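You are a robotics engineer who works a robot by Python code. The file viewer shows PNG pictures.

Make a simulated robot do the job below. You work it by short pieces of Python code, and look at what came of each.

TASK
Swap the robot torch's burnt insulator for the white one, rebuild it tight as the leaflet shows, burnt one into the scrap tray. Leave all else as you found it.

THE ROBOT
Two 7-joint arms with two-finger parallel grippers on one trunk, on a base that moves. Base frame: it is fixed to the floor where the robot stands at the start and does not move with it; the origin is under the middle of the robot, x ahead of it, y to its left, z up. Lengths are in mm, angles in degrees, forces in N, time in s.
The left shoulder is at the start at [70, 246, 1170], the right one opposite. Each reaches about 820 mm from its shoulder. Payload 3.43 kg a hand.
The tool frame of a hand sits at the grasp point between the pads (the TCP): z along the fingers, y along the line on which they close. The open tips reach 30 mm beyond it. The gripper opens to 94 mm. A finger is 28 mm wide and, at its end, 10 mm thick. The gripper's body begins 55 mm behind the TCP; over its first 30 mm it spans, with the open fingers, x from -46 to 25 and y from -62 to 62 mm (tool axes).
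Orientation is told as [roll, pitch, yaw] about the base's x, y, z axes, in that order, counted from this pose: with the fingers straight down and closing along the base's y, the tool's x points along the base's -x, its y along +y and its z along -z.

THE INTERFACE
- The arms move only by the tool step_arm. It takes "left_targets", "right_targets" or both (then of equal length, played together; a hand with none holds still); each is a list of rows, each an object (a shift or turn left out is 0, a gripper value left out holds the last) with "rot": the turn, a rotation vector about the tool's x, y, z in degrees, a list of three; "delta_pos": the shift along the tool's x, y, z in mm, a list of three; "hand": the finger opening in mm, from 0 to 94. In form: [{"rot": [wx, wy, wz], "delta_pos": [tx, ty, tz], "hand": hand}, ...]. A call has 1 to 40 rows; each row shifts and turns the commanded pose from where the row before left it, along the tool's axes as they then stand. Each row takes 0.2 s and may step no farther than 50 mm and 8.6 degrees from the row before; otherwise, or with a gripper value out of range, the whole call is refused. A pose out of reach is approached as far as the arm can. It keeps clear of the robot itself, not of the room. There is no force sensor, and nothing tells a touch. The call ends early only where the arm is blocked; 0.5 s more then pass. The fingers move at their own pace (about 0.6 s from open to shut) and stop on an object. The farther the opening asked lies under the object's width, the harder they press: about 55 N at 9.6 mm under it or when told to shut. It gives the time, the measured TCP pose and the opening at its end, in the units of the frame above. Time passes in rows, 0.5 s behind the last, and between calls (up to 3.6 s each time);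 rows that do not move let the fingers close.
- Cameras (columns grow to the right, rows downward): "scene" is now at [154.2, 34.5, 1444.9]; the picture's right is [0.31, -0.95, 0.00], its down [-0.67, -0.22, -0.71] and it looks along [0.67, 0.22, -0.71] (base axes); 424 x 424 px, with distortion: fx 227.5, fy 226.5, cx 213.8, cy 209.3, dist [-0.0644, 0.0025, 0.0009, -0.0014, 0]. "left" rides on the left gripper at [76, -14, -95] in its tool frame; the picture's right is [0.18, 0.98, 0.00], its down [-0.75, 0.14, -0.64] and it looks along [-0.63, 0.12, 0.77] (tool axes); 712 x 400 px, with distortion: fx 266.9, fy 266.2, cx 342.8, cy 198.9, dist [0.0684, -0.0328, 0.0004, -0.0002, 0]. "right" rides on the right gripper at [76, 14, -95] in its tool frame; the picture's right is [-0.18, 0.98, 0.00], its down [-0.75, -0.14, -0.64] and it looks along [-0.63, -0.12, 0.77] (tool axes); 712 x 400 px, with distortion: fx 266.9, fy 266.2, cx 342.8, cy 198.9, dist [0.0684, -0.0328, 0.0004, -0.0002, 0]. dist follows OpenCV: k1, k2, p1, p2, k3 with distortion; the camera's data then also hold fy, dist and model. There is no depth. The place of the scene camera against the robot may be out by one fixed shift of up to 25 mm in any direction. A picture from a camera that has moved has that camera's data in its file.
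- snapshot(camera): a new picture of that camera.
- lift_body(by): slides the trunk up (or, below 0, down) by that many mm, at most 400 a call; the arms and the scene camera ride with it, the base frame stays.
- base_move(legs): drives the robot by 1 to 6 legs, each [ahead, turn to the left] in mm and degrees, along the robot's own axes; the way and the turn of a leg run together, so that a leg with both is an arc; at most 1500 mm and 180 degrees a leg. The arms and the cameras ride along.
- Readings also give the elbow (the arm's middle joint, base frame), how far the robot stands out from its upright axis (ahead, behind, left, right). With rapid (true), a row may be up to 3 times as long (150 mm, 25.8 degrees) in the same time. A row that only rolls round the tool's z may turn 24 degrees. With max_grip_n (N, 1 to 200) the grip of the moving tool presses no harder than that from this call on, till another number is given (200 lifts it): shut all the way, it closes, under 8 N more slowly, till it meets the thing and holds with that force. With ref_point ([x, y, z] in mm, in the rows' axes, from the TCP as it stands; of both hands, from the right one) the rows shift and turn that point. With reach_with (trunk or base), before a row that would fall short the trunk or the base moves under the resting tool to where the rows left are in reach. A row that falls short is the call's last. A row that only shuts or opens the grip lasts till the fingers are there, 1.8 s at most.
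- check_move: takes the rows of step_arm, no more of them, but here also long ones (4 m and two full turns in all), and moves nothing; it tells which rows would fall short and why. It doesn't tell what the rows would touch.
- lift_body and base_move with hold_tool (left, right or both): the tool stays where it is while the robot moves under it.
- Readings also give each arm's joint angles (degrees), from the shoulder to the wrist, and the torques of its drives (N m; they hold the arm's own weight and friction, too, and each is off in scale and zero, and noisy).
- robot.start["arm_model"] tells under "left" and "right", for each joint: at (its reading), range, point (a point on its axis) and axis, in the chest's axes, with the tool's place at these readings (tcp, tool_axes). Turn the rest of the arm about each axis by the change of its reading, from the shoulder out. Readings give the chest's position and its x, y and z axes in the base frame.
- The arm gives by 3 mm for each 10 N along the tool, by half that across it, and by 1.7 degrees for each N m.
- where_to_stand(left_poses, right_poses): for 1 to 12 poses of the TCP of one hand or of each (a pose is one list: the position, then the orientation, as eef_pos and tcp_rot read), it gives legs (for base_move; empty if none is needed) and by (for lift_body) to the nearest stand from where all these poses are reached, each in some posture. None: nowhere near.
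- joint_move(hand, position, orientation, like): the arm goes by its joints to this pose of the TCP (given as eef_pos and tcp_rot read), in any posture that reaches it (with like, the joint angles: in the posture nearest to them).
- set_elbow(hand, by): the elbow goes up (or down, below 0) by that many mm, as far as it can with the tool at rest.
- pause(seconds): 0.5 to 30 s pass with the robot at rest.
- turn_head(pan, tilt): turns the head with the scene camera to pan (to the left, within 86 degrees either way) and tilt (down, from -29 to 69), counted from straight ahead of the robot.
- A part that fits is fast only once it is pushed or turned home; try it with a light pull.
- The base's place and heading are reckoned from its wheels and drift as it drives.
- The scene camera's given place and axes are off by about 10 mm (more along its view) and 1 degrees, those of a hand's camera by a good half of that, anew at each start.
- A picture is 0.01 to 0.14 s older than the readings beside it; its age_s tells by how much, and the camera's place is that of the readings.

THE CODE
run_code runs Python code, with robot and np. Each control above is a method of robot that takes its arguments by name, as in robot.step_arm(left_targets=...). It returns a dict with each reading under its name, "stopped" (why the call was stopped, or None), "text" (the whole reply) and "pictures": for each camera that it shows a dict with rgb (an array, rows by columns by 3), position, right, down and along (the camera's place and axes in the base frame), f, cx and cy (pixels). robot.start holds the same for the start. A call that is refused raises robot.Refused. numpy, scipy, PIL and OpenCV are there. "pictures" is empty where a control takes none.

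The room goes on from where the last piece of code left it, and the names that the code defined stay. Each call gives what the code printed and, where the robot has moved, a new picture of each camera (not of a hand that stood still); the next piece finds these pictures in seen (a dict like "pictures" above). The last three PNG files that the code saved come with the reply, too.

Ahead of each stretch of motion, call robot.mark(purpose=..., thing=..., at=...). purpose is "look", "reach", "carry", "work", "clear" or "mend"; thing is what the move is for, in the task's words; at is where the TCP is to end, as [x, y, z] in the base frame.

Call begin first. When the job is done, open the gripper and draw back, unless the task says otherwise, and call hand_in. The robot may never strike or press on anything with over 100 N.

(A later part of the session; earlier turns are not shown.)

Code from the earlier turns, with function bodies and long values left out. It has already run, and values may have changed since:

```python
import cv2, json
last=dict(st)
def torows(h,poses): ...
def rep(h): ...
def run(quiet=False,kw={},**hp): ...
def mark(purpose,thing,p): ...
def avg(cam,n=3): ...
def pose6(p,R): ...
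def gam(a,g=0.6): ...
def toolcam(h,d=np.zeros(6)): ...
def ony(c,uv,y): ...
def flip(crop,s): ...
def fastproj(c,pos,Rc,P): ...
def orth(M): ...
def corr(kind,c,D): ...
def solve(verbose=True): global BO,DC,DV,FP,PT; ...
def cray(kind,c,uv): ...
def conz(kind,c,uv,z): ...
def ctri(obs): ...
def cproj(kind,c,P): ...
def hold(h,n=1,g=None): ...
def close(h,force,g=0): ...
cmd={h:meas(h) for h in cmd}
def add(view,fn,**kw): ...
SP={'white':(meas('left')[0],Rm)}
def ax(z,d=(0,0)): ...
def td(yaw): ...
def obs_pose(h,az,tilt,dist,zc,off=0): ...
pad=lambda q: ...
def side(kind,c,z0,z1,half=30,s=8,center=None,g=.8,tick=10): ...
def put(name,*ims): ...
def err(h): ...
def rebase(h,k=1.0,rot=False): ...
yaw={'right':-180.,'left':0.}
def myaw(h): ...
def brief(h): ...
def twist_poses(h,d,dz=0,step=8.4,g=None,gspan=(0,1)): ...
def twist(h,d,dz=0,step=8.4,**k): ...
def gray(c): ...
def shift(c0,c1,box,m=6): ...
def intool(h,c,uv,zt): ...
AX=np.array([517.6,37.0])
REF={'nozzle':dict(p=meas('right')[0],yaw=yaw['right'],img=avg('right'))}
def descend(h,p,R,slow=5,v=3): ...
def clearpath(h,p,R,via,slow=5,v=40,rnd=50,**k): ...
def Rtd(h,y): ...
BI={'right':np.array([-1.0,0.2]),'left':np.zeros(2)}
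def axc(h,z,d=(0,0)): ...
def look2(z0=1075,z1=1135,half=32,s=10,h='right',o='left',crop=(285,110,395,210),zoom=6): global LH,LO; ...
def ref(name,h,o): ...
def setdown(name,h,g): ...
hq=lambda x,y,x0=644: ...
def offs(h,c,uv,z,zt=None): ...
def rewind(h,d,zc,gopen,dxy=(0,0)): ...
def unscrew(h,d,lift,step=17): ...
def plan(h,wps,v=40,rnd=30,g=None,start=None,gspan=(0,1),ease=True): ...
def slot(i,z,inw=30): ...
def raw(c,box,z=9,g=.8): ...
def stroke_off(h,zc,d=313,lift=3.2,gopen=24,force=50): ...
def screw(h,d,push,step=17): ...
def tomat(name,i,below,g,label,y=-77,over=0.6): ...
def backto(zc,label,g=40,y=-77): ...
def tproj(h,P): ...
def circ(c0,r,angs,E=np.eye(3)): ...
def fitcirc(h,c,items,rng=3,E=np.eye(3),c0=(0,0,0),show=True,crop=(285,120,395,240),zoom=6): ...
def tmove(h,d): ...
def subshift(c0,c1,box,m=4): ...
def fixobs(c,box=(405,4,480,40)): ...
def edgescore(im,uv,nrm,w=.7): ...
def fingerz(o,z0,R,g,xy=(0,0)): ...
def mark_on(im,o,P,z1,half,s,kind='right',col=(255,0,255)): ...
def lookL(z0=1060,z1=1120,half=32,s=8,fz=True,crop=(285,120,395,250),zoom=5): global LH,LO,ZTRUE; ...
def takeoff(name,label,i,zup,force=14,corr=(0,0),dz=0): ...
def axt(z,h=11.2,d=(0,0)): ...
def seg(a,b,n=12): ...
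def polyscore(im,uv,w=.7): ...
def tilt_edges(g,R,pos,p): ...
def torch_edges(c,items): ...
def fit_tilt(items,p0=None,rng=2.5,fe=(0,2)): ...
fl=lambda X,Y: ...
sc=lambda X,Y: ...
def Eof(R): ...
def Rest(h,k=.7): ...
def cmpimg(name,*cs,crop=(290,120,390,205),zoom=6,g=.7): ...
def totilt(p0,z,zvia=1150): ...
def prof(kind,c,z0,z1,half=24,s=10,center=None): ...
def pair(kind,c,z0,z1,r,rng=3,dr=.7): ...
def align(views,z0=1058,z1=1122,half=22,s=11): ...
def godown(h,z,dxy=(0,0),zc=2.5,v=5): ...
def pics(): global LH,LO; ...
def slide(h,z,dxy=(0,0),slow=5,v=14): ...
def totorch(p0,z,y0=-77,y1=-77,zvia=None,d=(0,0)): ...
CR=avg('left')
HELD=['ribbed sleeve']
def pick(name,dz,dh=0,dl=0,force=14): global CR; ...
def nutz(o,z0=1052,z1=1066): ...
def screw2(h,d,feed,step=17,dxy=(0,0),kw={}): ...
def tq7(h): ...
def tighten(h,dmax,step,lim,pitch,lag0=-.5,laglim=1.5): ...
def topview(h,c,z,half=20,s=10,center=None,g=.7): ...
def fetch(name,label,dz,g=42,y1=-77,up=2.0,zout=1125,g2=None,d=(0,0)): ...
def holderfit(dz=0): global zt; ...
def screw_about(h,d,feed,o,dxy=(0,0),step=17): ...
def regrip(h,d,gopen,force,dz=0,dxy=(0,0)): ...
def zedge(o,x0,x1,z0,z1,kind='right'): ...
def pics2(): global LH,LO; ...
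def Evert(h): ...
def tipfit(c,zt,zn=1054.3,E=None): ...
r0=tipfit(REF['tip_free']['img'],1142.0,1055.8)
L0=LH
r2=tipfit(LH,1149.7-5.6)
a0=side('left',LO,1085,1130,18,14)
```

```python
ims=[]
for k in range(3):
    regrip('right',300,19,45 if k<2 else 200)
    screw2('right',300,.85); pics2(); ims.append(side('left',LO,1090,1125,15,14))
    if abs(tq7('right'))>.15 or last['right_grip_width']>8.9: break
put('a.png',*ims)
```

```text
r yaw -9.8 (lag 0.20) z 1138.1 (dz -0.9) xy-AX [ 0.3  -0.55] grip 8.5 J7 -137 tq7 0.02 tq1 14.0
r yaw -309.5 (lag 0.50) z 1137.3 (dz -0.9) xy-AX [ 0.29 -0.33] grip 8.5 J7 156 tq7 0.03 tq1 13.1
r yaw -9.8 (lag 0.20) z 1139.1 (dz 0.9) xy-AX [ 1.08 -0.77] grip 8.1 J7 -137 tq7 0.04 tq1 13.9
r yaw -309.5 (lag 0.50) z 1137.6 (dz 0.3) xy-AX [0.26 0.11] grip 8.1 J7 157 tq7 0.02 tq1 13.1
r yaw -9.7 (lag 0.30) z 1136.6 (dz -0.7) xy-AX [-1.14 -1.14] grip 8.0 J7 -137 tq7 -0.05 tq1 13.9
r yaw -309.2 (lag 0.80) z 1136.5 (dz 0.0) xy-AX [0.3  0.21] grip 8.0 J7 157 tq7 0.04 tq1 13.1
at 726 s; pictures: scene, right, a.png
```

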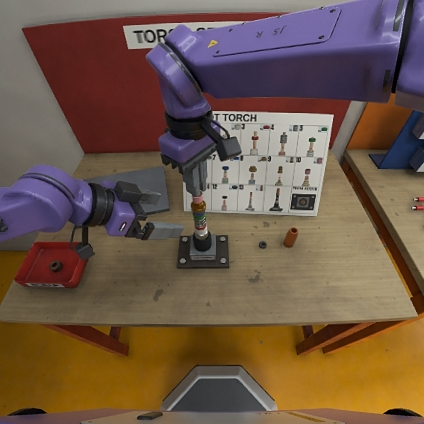

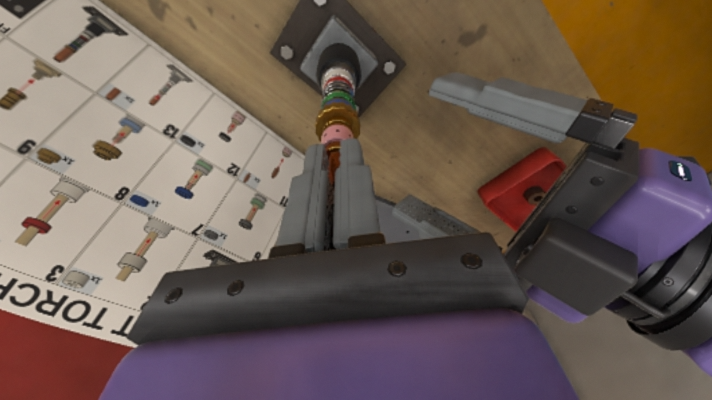

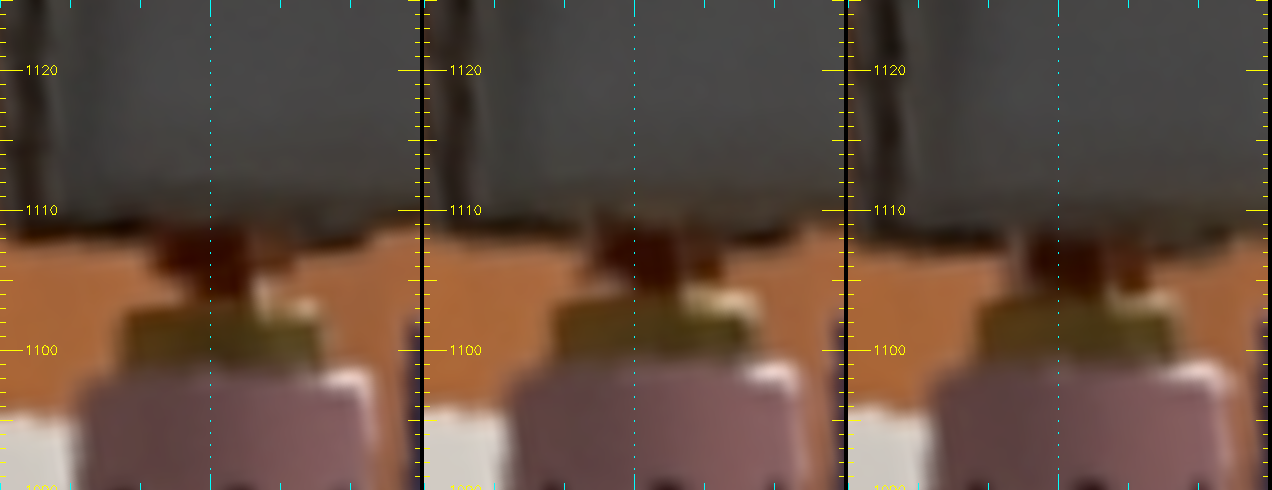

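```python
regrip('right',300,19,200)
screw2('right',90,.4)
done=90
while done<300 and abs(tq7('right'))<.14 and last['right_grip_width']<8.9:
    twist('right',-30,0,step=15); done+=30
print(done); pics2(); put('a.png',ims[-1],side('left',LO,1090,1125,15,14))
```

```text
r yaw -9.2 (lag 0.80) z 1135.2 (dz -1.3) xy-AX [-0.11 -0.49] grip 8.1 J7 -138 tq7 0.01 tq1 13.4
r yaw -99.3 (lag 0.70) z 1135.0 (dz -1.1) xy-AX [-0.5  -0.65] grip 8.0 J7 -48 tq7 -0.06 tq1 15.7
r yaw -129.2 (lag 0.80) z 1134.9 (dz -1.2) xy-AX [-0.59 -0.61] grip 8.0 J7 -18 tq7 0.02 tq1 16.4
r yaw -159.4 (lag 0.60) z 1134.9 (dz -1.2) xy-AX [-0.55 -0.52] grip 8.0 J7 12 tq7 0.03 tq1 15.8
r yaw -189.2 (lag 0.80) z 1134.8 (dz -1.3) xy-AX [-0.52 -0.43] grip 8.0 J7 41 tq7 0.04 tq1 16.2
r yaw -219.2 (lag 0.80) z 1134.7 (dz -1.4) xy-AX [-0.48 -0.34] grip 8.0 J7 70 tq7 0.11 tq1 16.2
r yaw -249.0 (lag 1.00) z 1135.0 (dz -1.1) xy-AX [-0.33 -0.51] grip 8.7 J7 100 tq7 0.14 tq1 15.9
240
at 739 s; pictures: scene, right, a.png
```

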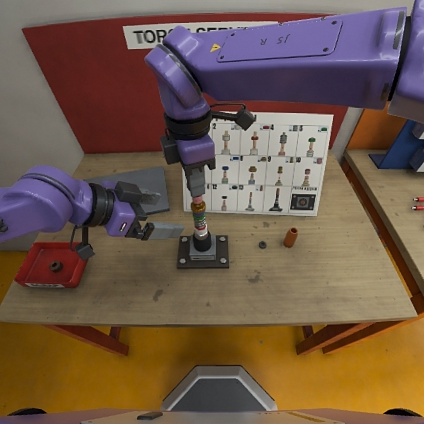

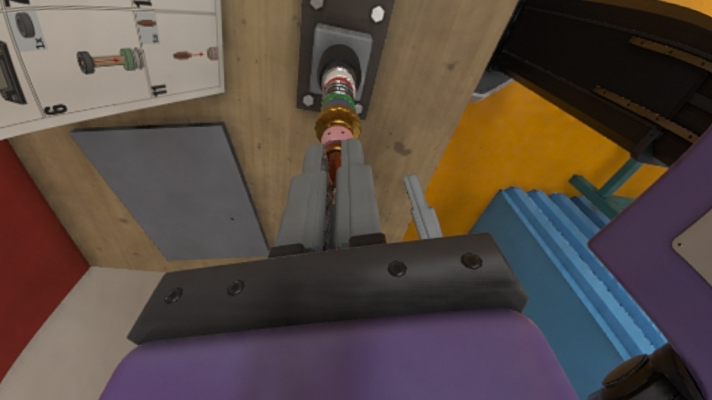

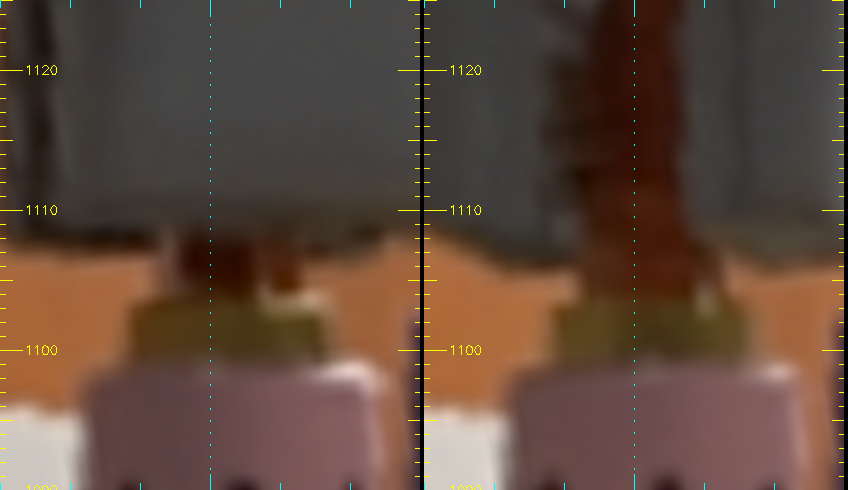

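```python
for d in (25,25):
    twist('right',-d,0,step=8.4)
pics2(); put('a.png',side('left',LO,1090,1125,15,14))
print(SP['black'].keys() if isinstance(SP['black'],dict) else SP['black'], SP['nozzle'].keys() if isinstance(SP['nozzle'],dict) else SP['nozzle'])
for k in ('black','nozzle'): print(k,{a:b for a,b in SP[k].items() if 'img' not in a})
print(REF['black']['cmd'],REF['black']['yaw'],REF['black']['upcmd'],REF['nozzle']['p'],REF['nozzle']['yaw'])
```

```text
r yaw -274.4 (lag 0.60) z 1135.6 (dz -0.5) xy-AX [-0.37 -0.6 ] grip 8.0 J7 124 tq7 -0.08 tq1 14.6
r yaw -299.1 (lag 0.90) z 1136.8 (dz 0.7) xy-AX [-0.44 -1.54] grip 8.1 J7 147 tq7 0.26 tq1 14.3
dict_keys(['cmd', 'meas', 'R', 'yaw', 'img', 'img_open', 'meas_open']) dict_keys(['cmd', 'meas', 'R', 'yaw', 'img', 'img_open', 'meas_open'])
black {'cmd': array([ 535., -130.,  892.]), 'meas': array([ 537.192, -130.413,  892.7  ]), 'R': array([[ 0.574, -0.819,  0.   ],
       [-0.819, -0.574,  0.   ],
       [ 0.   ,  0.   , -1.   ]]), 'yaw': -235, 'meas_open': array([ 538.248, -131.51 ,  889.6  ])}
nozzle {'cmd': array([ 540. , -205. ,  903.7]), 'meas': array([ 542.92 , -206.542,  904.5  ]), 'R': array([[ 0.292,  0.956,  0.   ],
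       [ 0.956, -0.292,  0.   ],
       [ 0.   ,  0.   , -1.   ]]), 'yaw': -107.0, 'meas_open': array([ 543.21 , -206.881,  904.8  ])}
[ 516.6   37.2 1134.8] -235 [ 516.6   37.2 1170. ] [ 517.556   36.916 1115.8  ] -107.0
at 741 s; pictures: scene, right, a.png
```

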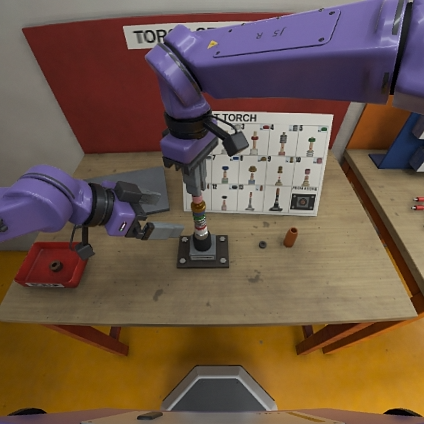

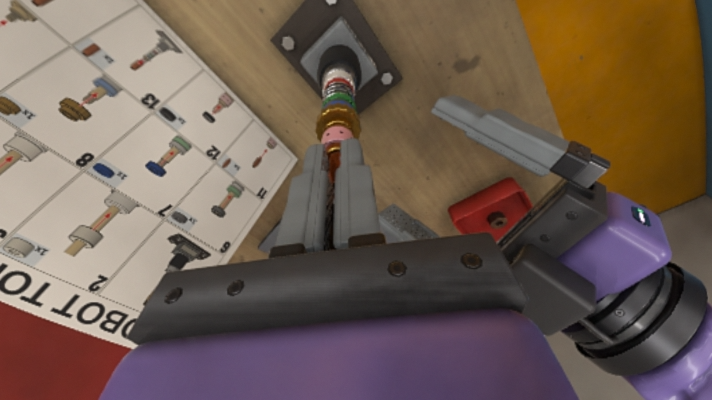

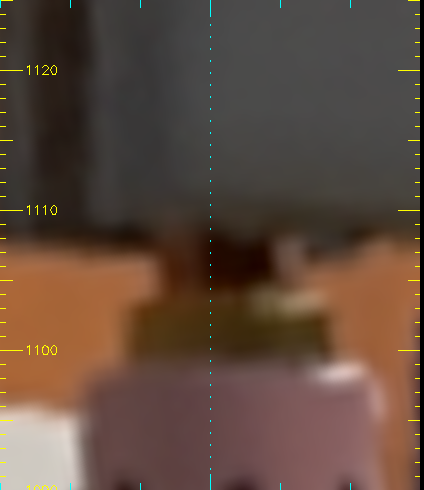

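```python
def fetchR(name,label,g,y1,up=2.0,zout=1180,g2=None,dz=0,hi=90):
    p0=cmd['right'][0]+[0,0,-dz]; R=cmd['right'][1]; y0=yaw['right']
    if dz: run(quiet=True,right=[(p0,R,None)])
    mark('clear',HELD[0],p0+[0,0,50])
    run(quiet=True,right=hold('right',1,g))
    pV=SP[name]['cmd'].copy(); f=lambda t: td(y0+(y1-y0)*t)
    ps=plan('right',[(np.array([p0[0],p0[1],zout]),f(0)),(p0*[.25,.25,0]+pV*[.75,.75,0]+[0,0,zout-25],f(.5)),(pV+[0,0,hi],f(1)),(pV+[0,0,15],f(1))],v=44,rnd=35,g=g2,gspan=(.3,1))+descend('right',pV+[0,0,up],f(1),15-up,v=6.6)
    t=robot.check_move(right_targets=torows('right',ps))['text']
    if 'every row' not in t: print(t); return
    mark('reach',label,pV); HELD[0]=label
    run(right=ps); yaw['right']=y1; pics2()
    put('a.png',side('left',LO,1040,1135,22,8))
    cmpimg('c.png',SP[name]['img'],SP[name]['img_open'],LH,crop=(285,110,395,220),zoom=4); print(SP[name]['meas_open'],SP[name]['cmd'])
print(np.abs(td(yaw['right'])-cmd['right'][1]).max())
fetchR('black','black ring',22,-235,up=2,g2=36)
```

```text
8.770761894538737e-14
right t 746.0 pos [ 537.376 -130.49   895.1  ] err [ 2.376 -0.49   1.1  ] roterr [-0.2    0.001 -0.5  ] grip 36.3 q [117.9, 24.3, 41.6, 101.1, 96.8, 61.9, 95.4] tq [14.29, -0.05, 7.36, -2.58, -0.15, -0.03, 0.01]
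[ 538.248 -131.51   889.6  ] [ 535. -130.  892.]
at 746 s; pictures: scene, right, a.png, c.png
```

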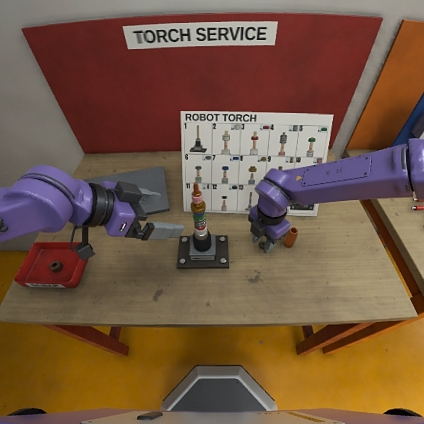

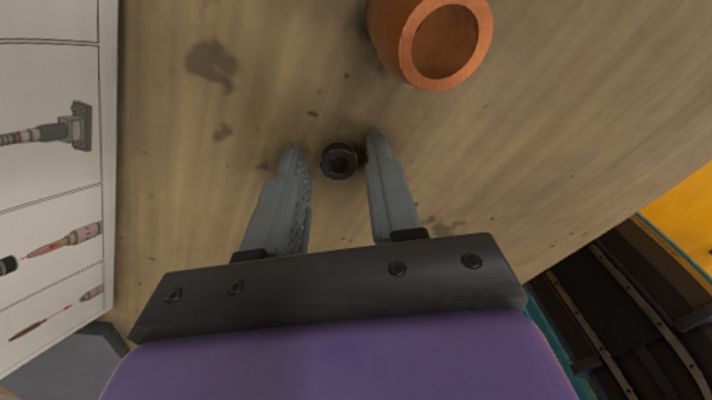

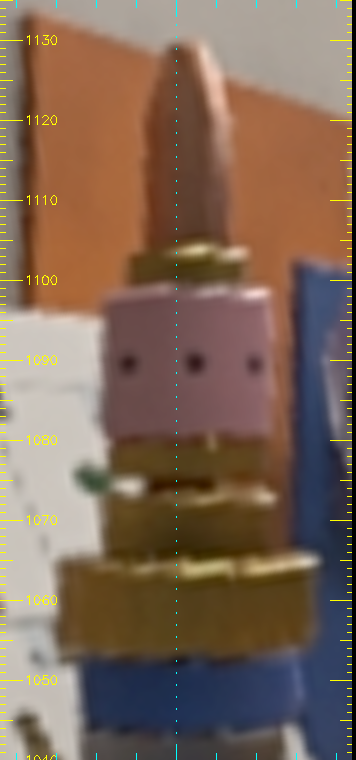

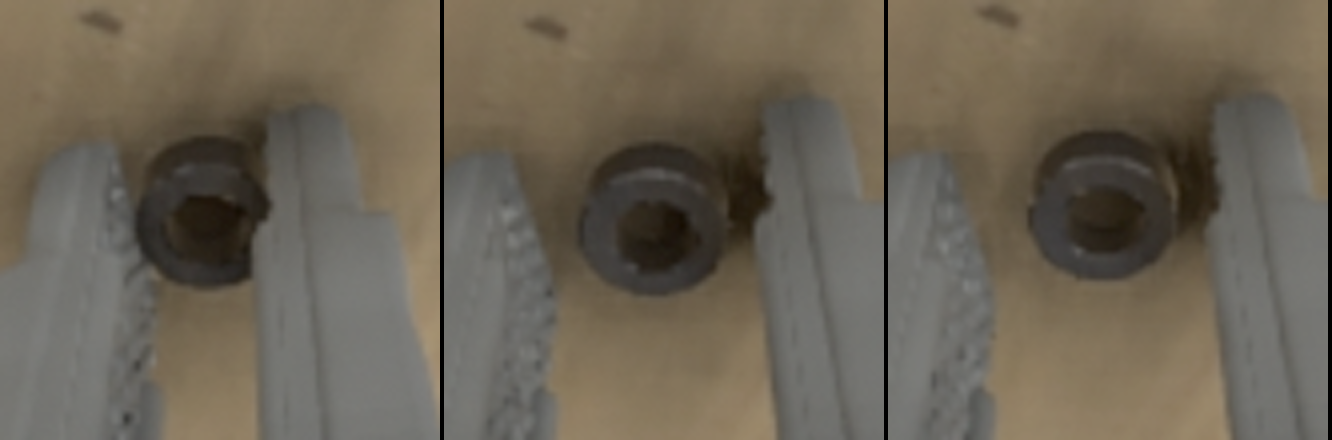

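```python
def pickR(dz,dh=0,dl=0,force=14):
    global CR
    R=cmd['right'][1]; hd=-R[:,0]; p1=cmd['right'][0]+[0,0,-dz]+dh*hd+dl*R[:,1]
    run(quiet=True,kw=dict(max_grip_n=force),right=[(p1,R,None),(p1,R,0)]); brief('right'); CR=avg('right'); return p1
def totorchR(p0,z,y0,y1,zvia,d=(0,0),hi=110):
    f=lambda t: td(y0+(y1-y0)*t); e=axc('right',0,d)
    return plan('right',[(p0+[0,0,hi],f(0)),(p0*[.7,.7,0]+e*.3+[0,0,zvia-12],f(.6)),(e+[0,0,zvia],f(1)),(e+[0,0,z+8],f(1))],v=42,rnd=30)+descend('right',e+[0,0,z],f(1),8,v=5)
p1=pickR(2.0,0,.7)
mark('carry','black ring',ax(1135))
if 19<last['right_grip_width']<22.5:
    ps=totorchR(p1,1163.5,-235,-235,1195,d=(-.5,-.2))
    t=robot.check_move(right_targets=torows('right',ps))['text']; print(t[:300],len(ps))
    if 'every row' in t:
        run(right=ps); pics2()
        put('a.png',side('left',LO,1090,1145,22,10),side('right',LH,1075,1160,22,8))
        cmpimg('b.png',REF['black']['up'],CR,LH,crop=(295,90,385,200),zoom=5)
```

```text
r yaw -234.5 (lag 0.50) z 891.5 (dz -0.5) xy-AX [  19.24 -169.54] grip 20.4 J7 96 tq7 0.01 tq1 14.3
every row is in reach 14
right t 750.7 pos [ 517.075   36.034 1162.3  ] err [-0.025 -1.366 -1.2  ] roterr [-0.1  0.  -0.5] grip 20.4 q [138.5, 3.1, 59.9, 78.5, 113.1, 98.3, 81.9] tq [12.72, 4.9, 6.18, -5.46, -0.1, -0.05, 0.02]
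at 751 s; pictures: scene, right, a.png, b.png
```

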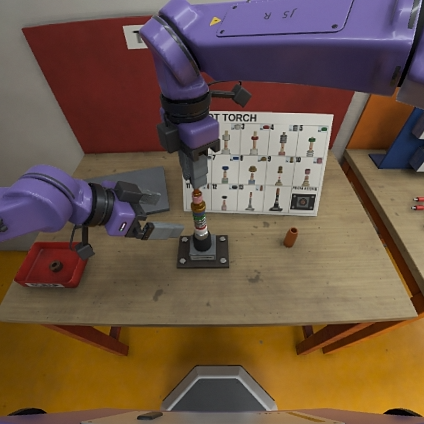

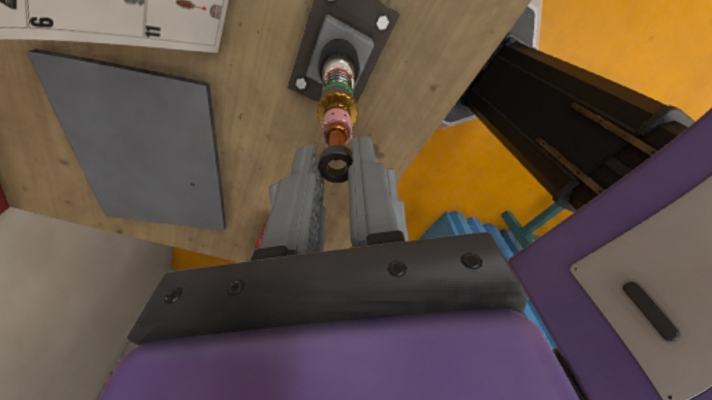

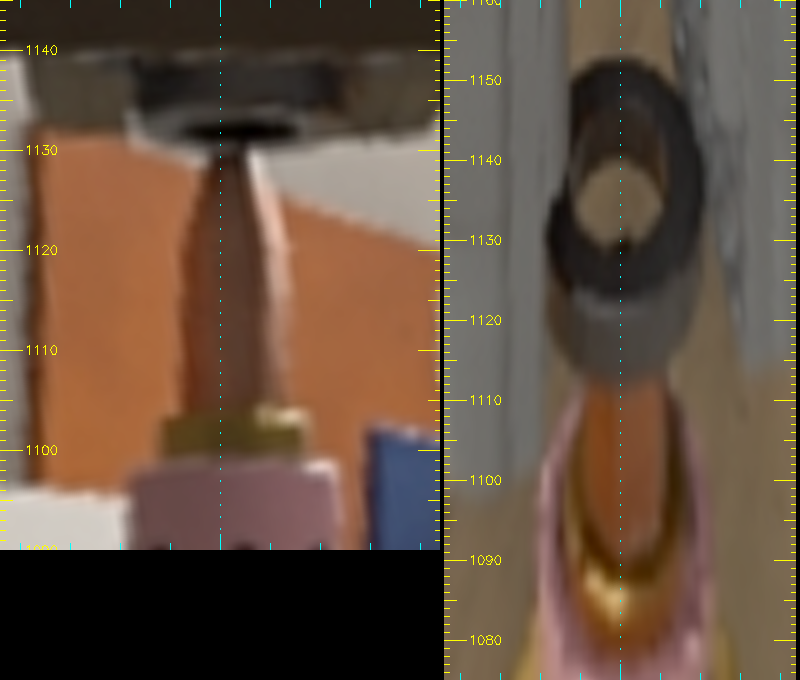

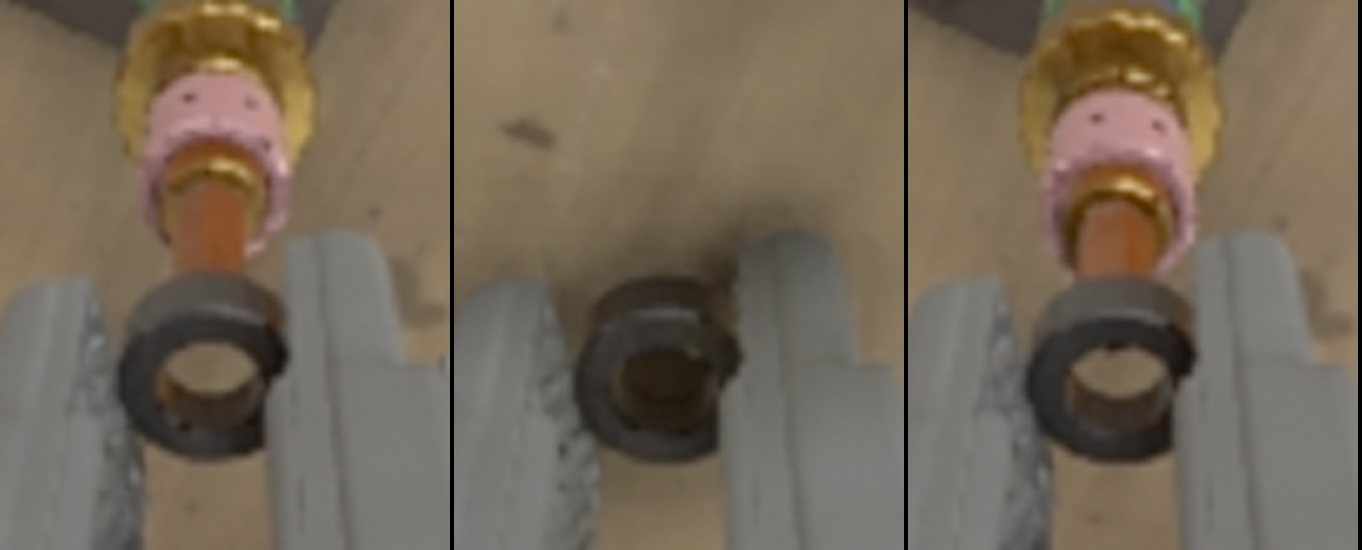

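```python
L0=LH
godown('right',1154,np.array([.4,-.6]),zc=2.5,v=3.6); pics2()
put('a.png',side('left',LO,1095,1145,20,12),side('right',LH,1095,1150,20,12)); print(shift(L0,LH,(322,150,352,160)))
```

```text
read-cmd [ 0.2 -1.9  1.1] grip 20.4 tq [12.73, 5.23, 6.13, -5.3, -0.1, -0.03, 0.03]
(-0.125, 0.0, 0.98)
at 752 s; pictures: scene, right, a.png
```

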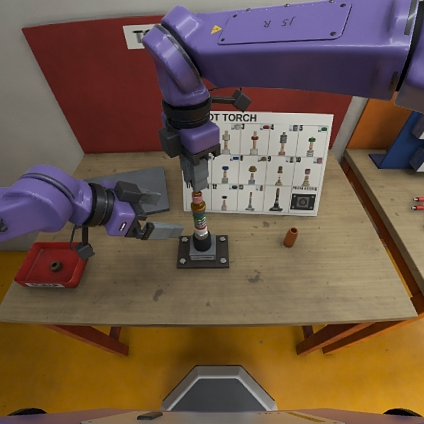

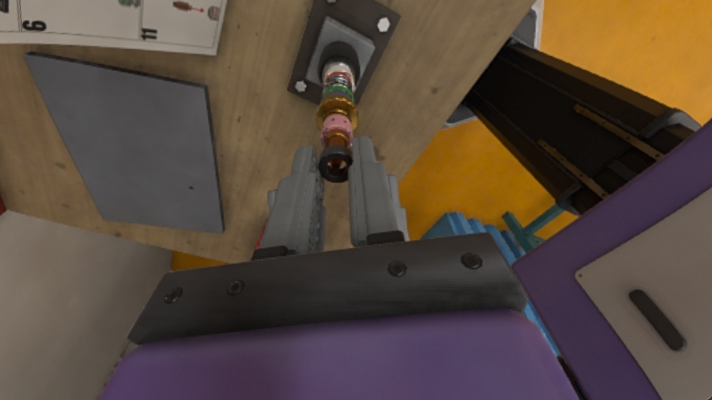

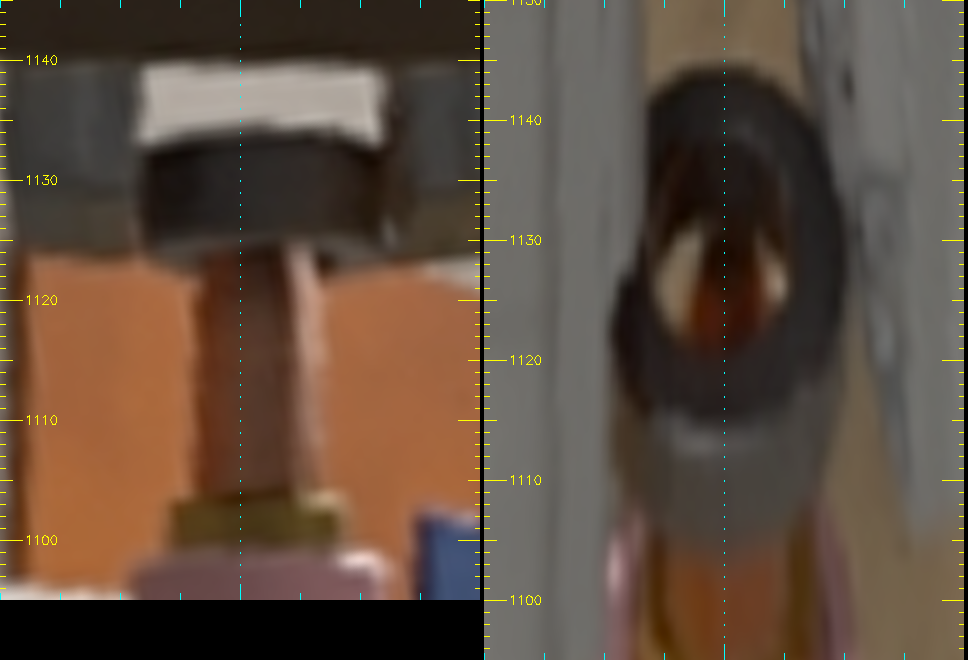

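```python
slide('right',1134.3,(.15,.1),v=5); pics2()
put('a.png',side('left',LO,1085,1135,20,12),side('left',REF['black']['oimg'],1085,1135,20,12)); print(shift(L0,LH,(322,150,352,160)))
cmpimg('b.png',L0,LH,REF['black']['img'],crop=(295,110,385,200),zoom=5)
cmpimg('c.png',REF['nozzle']['img'],SP['nozzle']['img'],SP['nozzle']['img_open'],crop=(285,100,395,240),zoom=4)
```

```text
read-cmd [ 0.7 -1.9  1.1] grip 20.4 tq [12.52, 5.32, 5.53, -4.91, -0.22, 0.2, 0.03]
(0.0, 0.125, 0.97)
at 754 s; pictures: scene, right, a.png, b.png, c.png
```

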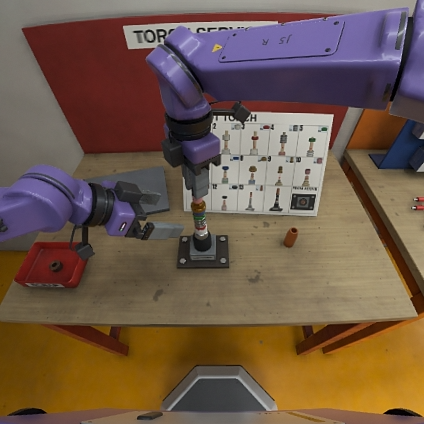

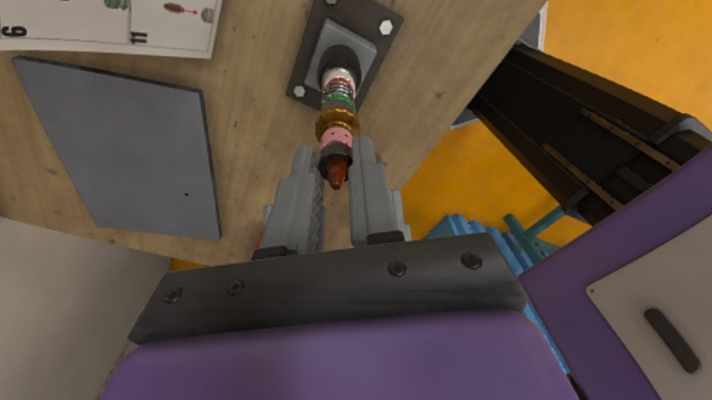

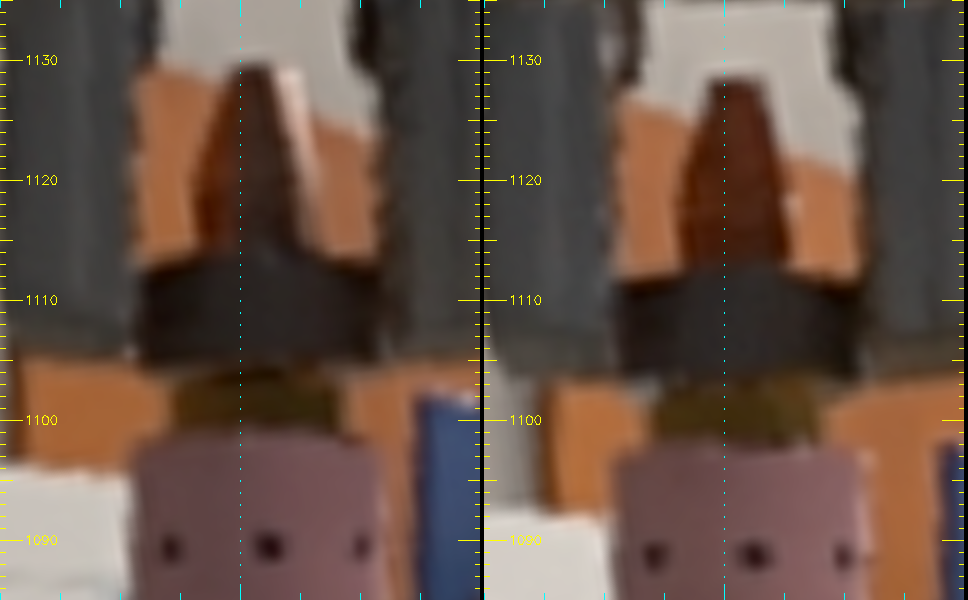

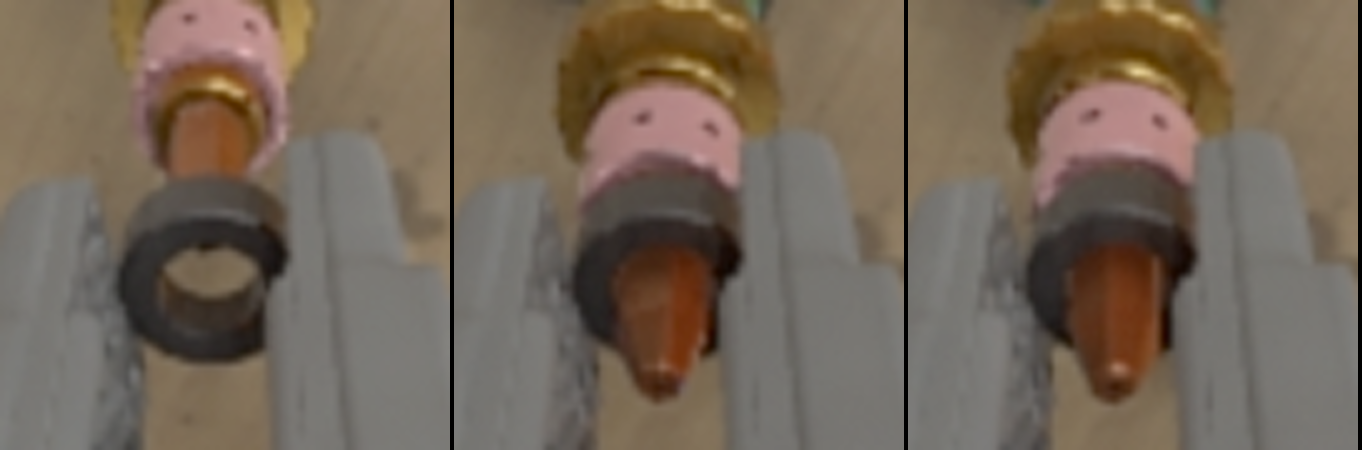

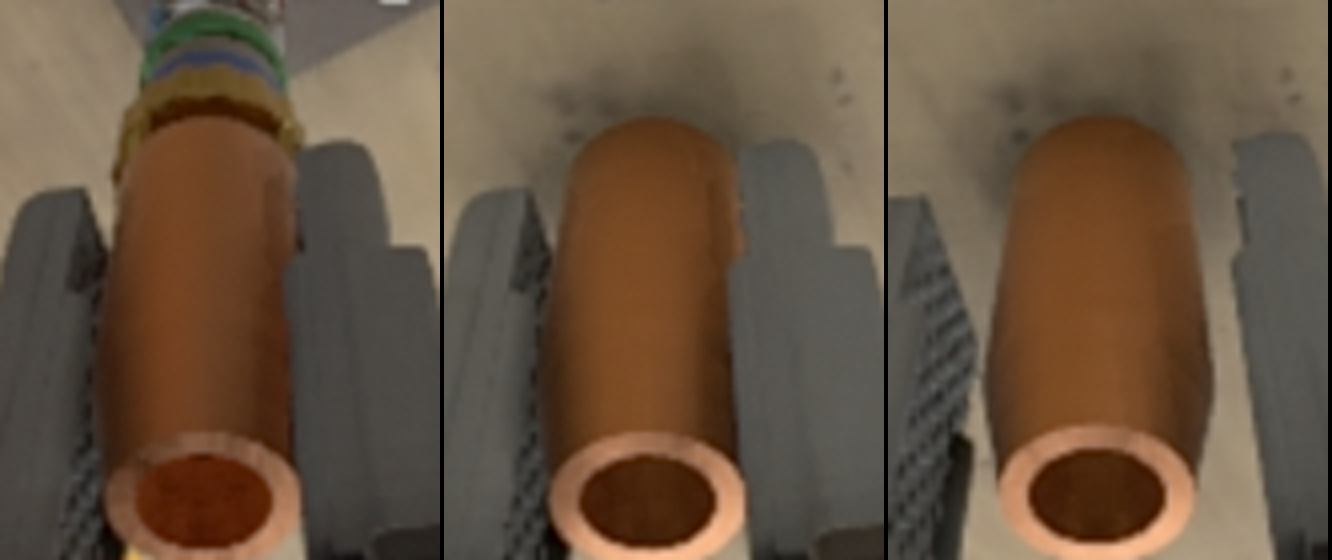

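```python
fetchR('nozzle','nozzle',34,-107,up=2,g2=46,dz=.3,hi=100)
cmpimg('c.png',SP['nozzle']['img'],SP['nozzle']['img_open'],LH,crop=(285,100,395,250),zoom=4)
```

```text
right t 760.0 pos [ 542.207 -205.915  906.4  ] err [ 2.207 -0.915  0.7  ] roterr [ 0.   0.  -0.4] grip 45.6 q [117.1, 40.1, 44.2, 104.0, 86.3, 70.2, -41.8] tq [13.69, -1.51, 8.7, -2.02, -0.12, -0.06, 0.02]
[ 543.21  -206.881  904.8  ] [ 540.  -205.   903.7]
at 760 s; pictures: scene, right, a.png, c.png
```

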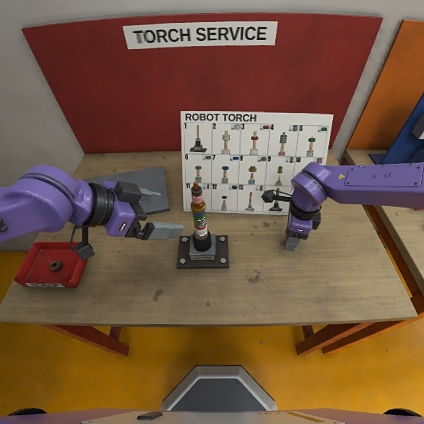

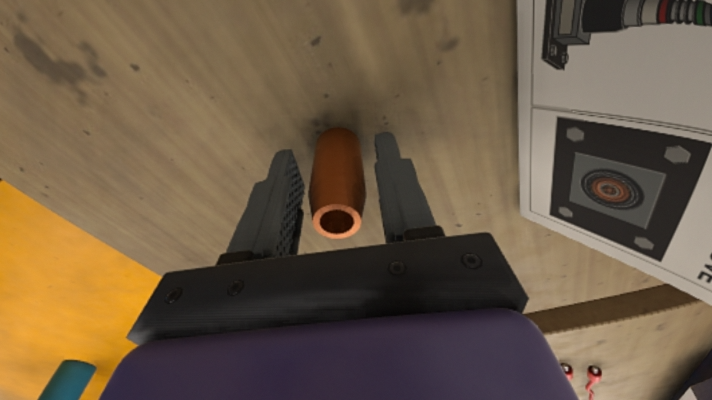

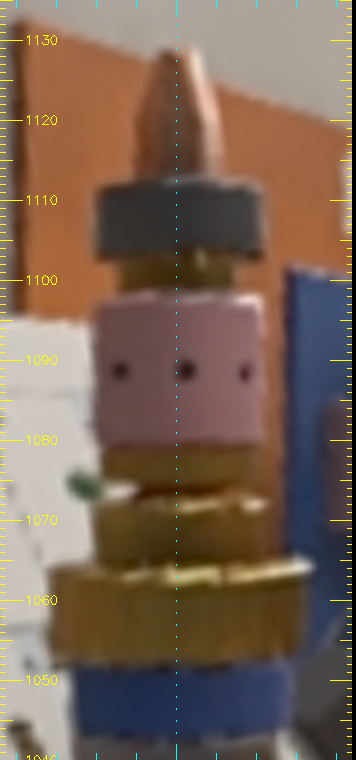

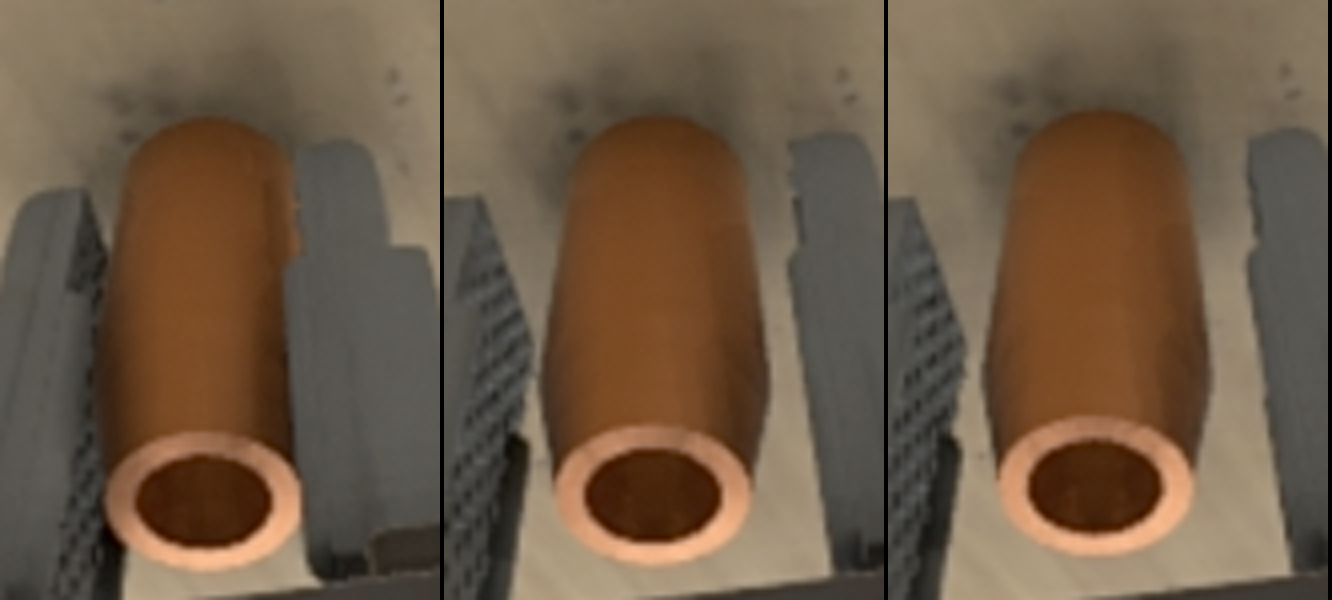

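```python
p1=pickR(2.0,0,.1,force=45)
mark('carry','nozzle',ax(1112))
BI['right']=np.array([0,.7])
if 26.5<last['right_grip_width']<30:
    f=lambda t: td(-107+119*t); e=axc('right',0)
    ps=plan('right',[(p1+[0,0,120],f(.1)),(p1*[.7,.7,0]+e*.3+[0,0,1200],f(.6)),(e+[0,0,1215],f(1)),(e+[0,0,1178],f(1))],v=42,rnd=28)+descend('right',e+[0,0,1161],f(1),17,v=6)
    t=robot.check_move(right_targets=torows('right',ps))['text']; print(t[:300],len(ps))
    print([np.round(np.r_[np.linalg.norm(p[:2]-AX),p[2]-44.3],0) for p,_,_ in ps[-12:]])
    if 'every row' in t:
        run(right=ps); yaw['right']=12; pics2()
        put('a.png',side('left',LO,1085,1145,22,10),side('right',LH,1050,1150,22,8))
        cmpimg('b.png',CR,LH,crop=(285,90,395,250),zoom=4)
```

```text
r yaw -106.5 (lag 0.50) z 902.5 (dz -1.2) xy-AX [  25.31 -244.84] grip 28.2 J7 -42 tq7 -0.06 tq1 14.8
every row is in reach 23
[array([ 161., 1156.]), array([ 136., 1159.]), array([ 110., 1161.]), array([  84., 1163.]), array([  59., 1165.]), array([  33., 1168.]), array([   9., 1168.]), array([   1., 1150.]), array([   1., 1134.]), array([   1., 1128.]), array([   1., 1122.]), array([   1., 1117.])]
right t 766.4 pos [ 516.483   36.175 1161.3  ] err [-1.117 -1.525  0.3  ] roterr [ 0.101  0.099 -0.7  ] grip 28.2 q [132.1, 6.1, 67.9, 78.6, 101.8, 103.5, -162.9] tq [13.48, 4.87, 7.36, -4.9, -0.14, -0.02, 0.01]
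at 766 s; pictures: scene, right, a.png, b.png
```

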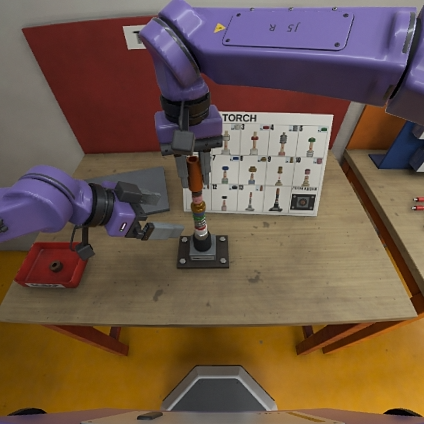

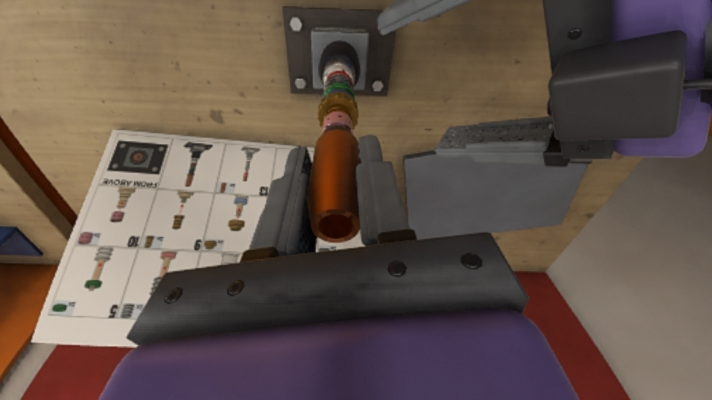

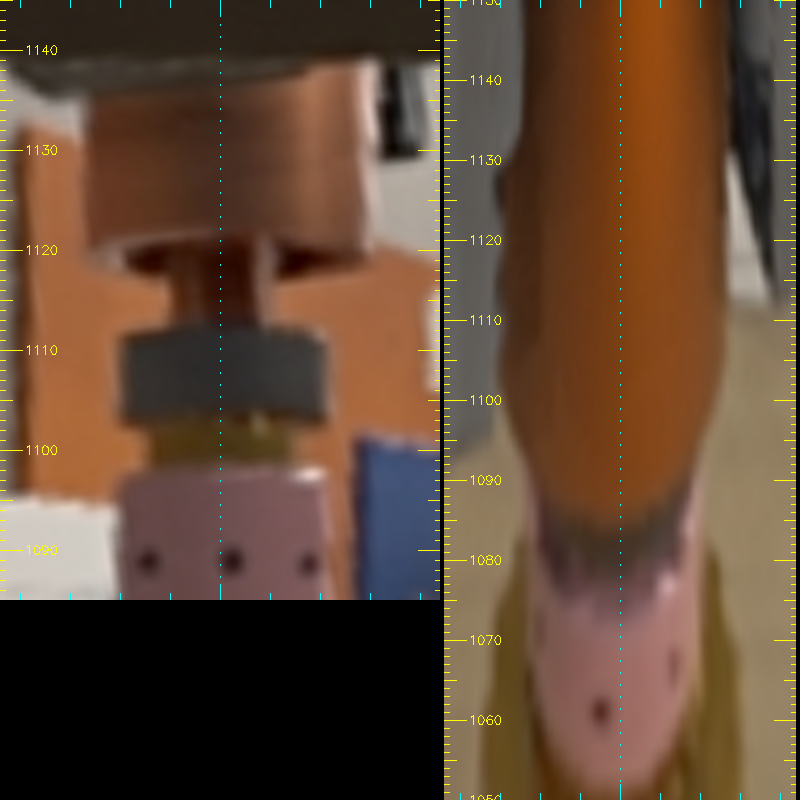

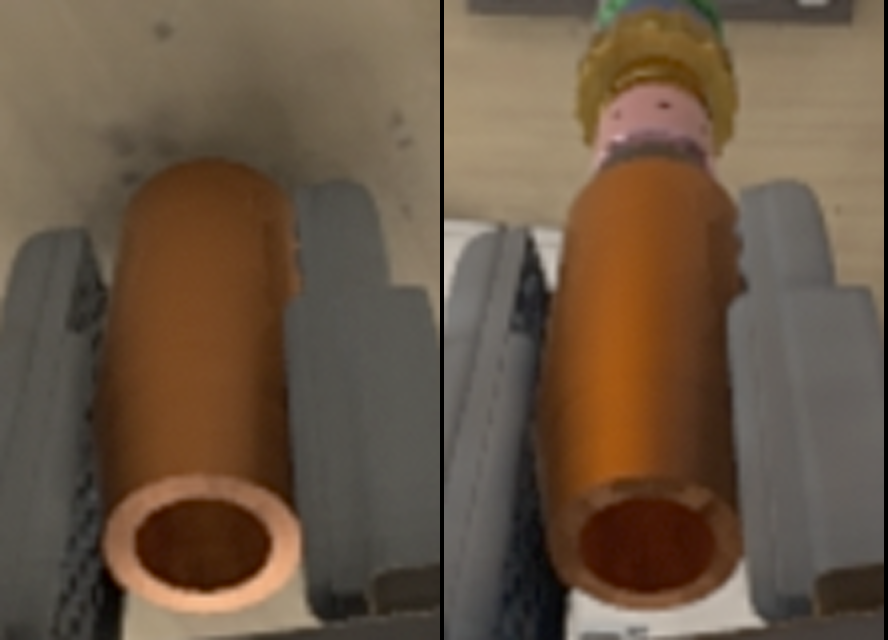

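```python
L0=LH
godown('right',1155.2,np.array([.6,-.1]),zc=2.9,v=3); pics2()
m=align([('left',LO,(1104,1110,10.4),(1116,1124,14.2)),('right',LH,(1066,1078,10.6),(1102,1112,14.2))],z0=1050,z1=1135,s=10)
```

```text
read-cmd [-0.9 -1.6  1.1] grip 28.2 tq [13.48, 4.78, 7.56, -4.79, -0.08, -0.02, 0.03]
left fixed 0.20 (r 10.30) part -0.85 (r 13.85) -> move 1.05 along [-0.84 -0.54]
right fixed 0.55 (r 10.75) part 0.25 (r 14.15) -> move 0.30 along [-0.01 -1.  ]
move [-1.06 -0.29]
at 767 s; pictures: scene, right, a.png
```

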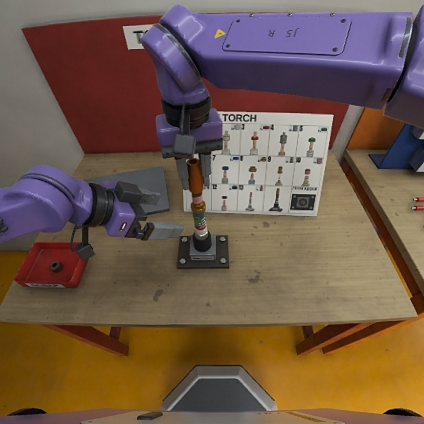

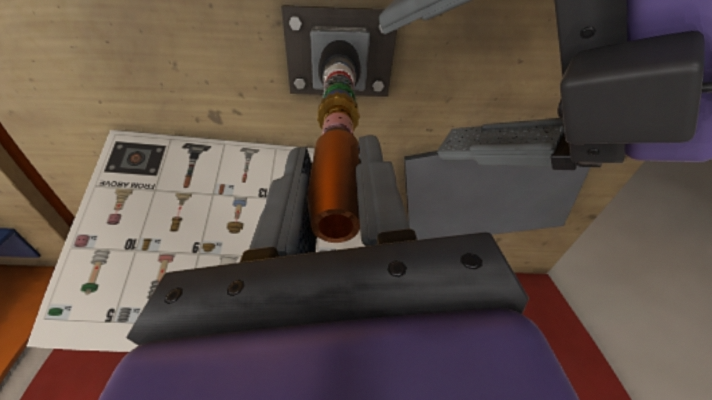

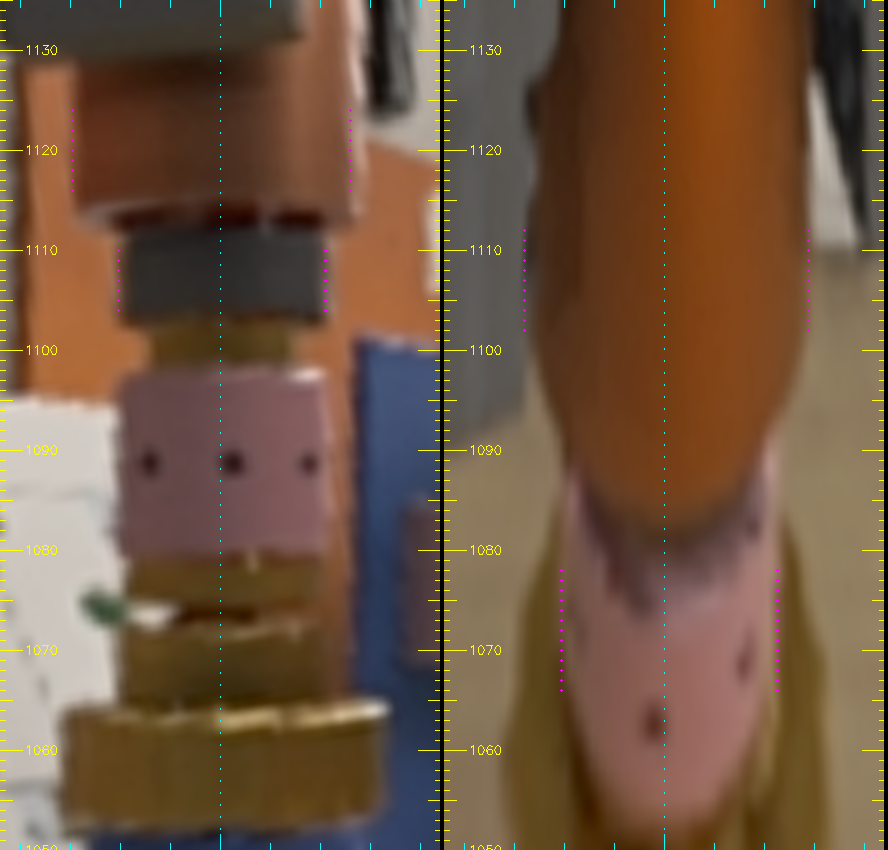

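```python
godown('right',1148,np.array([-.55,-.05]),zc=.6,v=3.3); pics2()
s_=shift(L0,LH,(312,205,358,240)); print(s_)
m=align([('left',LO,(1082,1086,10.5),(1109,1117,14.2)),('right',LH,(1066,1074,10.6),(1095,1103,14.2))],z0=1050,z1=1135,s=10)
```

```text
read-cmd [-0.7 -1.5  5.5] grip 28.2 tq [9.32, 3.05, 4.62, -2.04, 0.04, 0.3, 0.03]
(0.0, 0.0, 1.0)
left fixed 0.30 (r 10.80) part -0.20 (r 13.90) -> move 0.50 along [-0.84 -0.55]
right fixed -0.15 (r 10.35) part -0.25 (r 13.75) -> move 0.10 along [-0.01 -1.  ]
move [-0.54 -0.09]
at 769 s; pictures: scene, a.png
```

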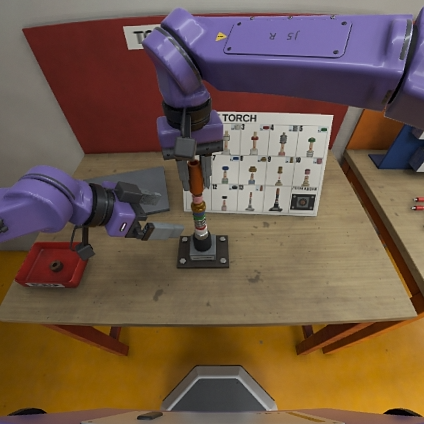

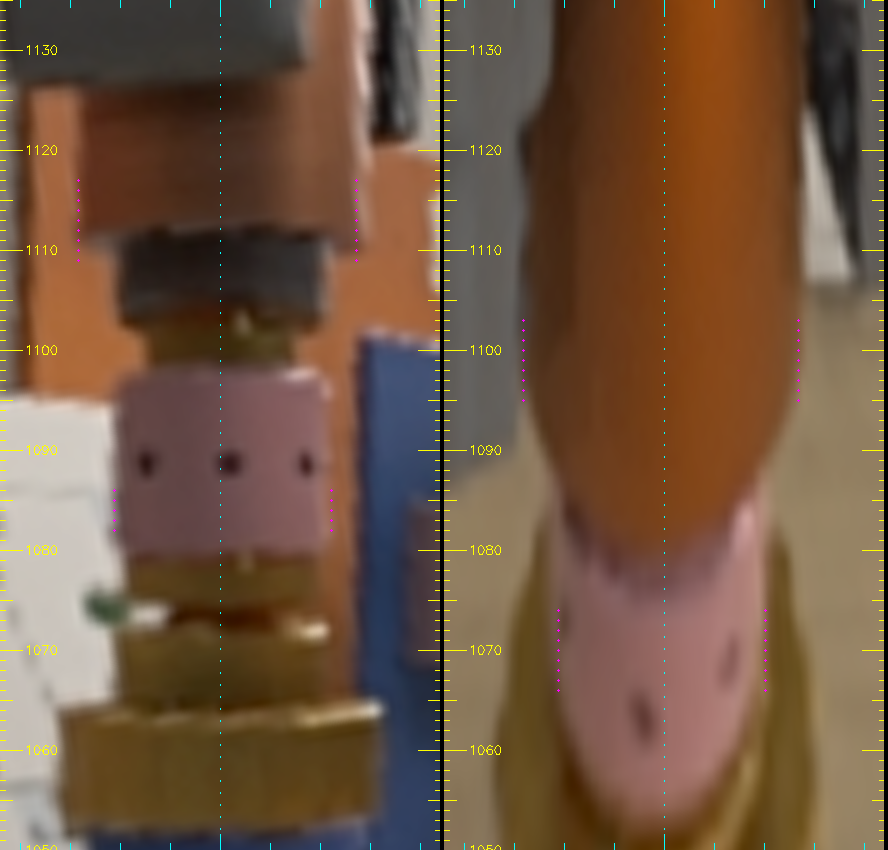

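```python
put('a.png',*[cv2.resize(gam(c['rgb'],.6)[100:150,312:366],None,fx=14,fy=14,interpolation=cv2.INTER_CUBIC) for c in (L0,LH)])
put('b.png',side('left',LO,1095,1125,18,24,g=.6))
rep('right')
```

```text
right t 768.2 pos [ 516.983   36.073 1153.5  ] err [-0.667 -1.477  5.5  ] roterr [ 0.098 -0.301 -0.6  ] grip 28.2 q [131.3, 6.6, 67.9, 79.7, 101.4, 102.0, -161.6] tq [9.32, 3.05, 4.62, -2.04, 0.04, 0.3, 0.03]
at 769 s; pictures: a.png, b.png
```

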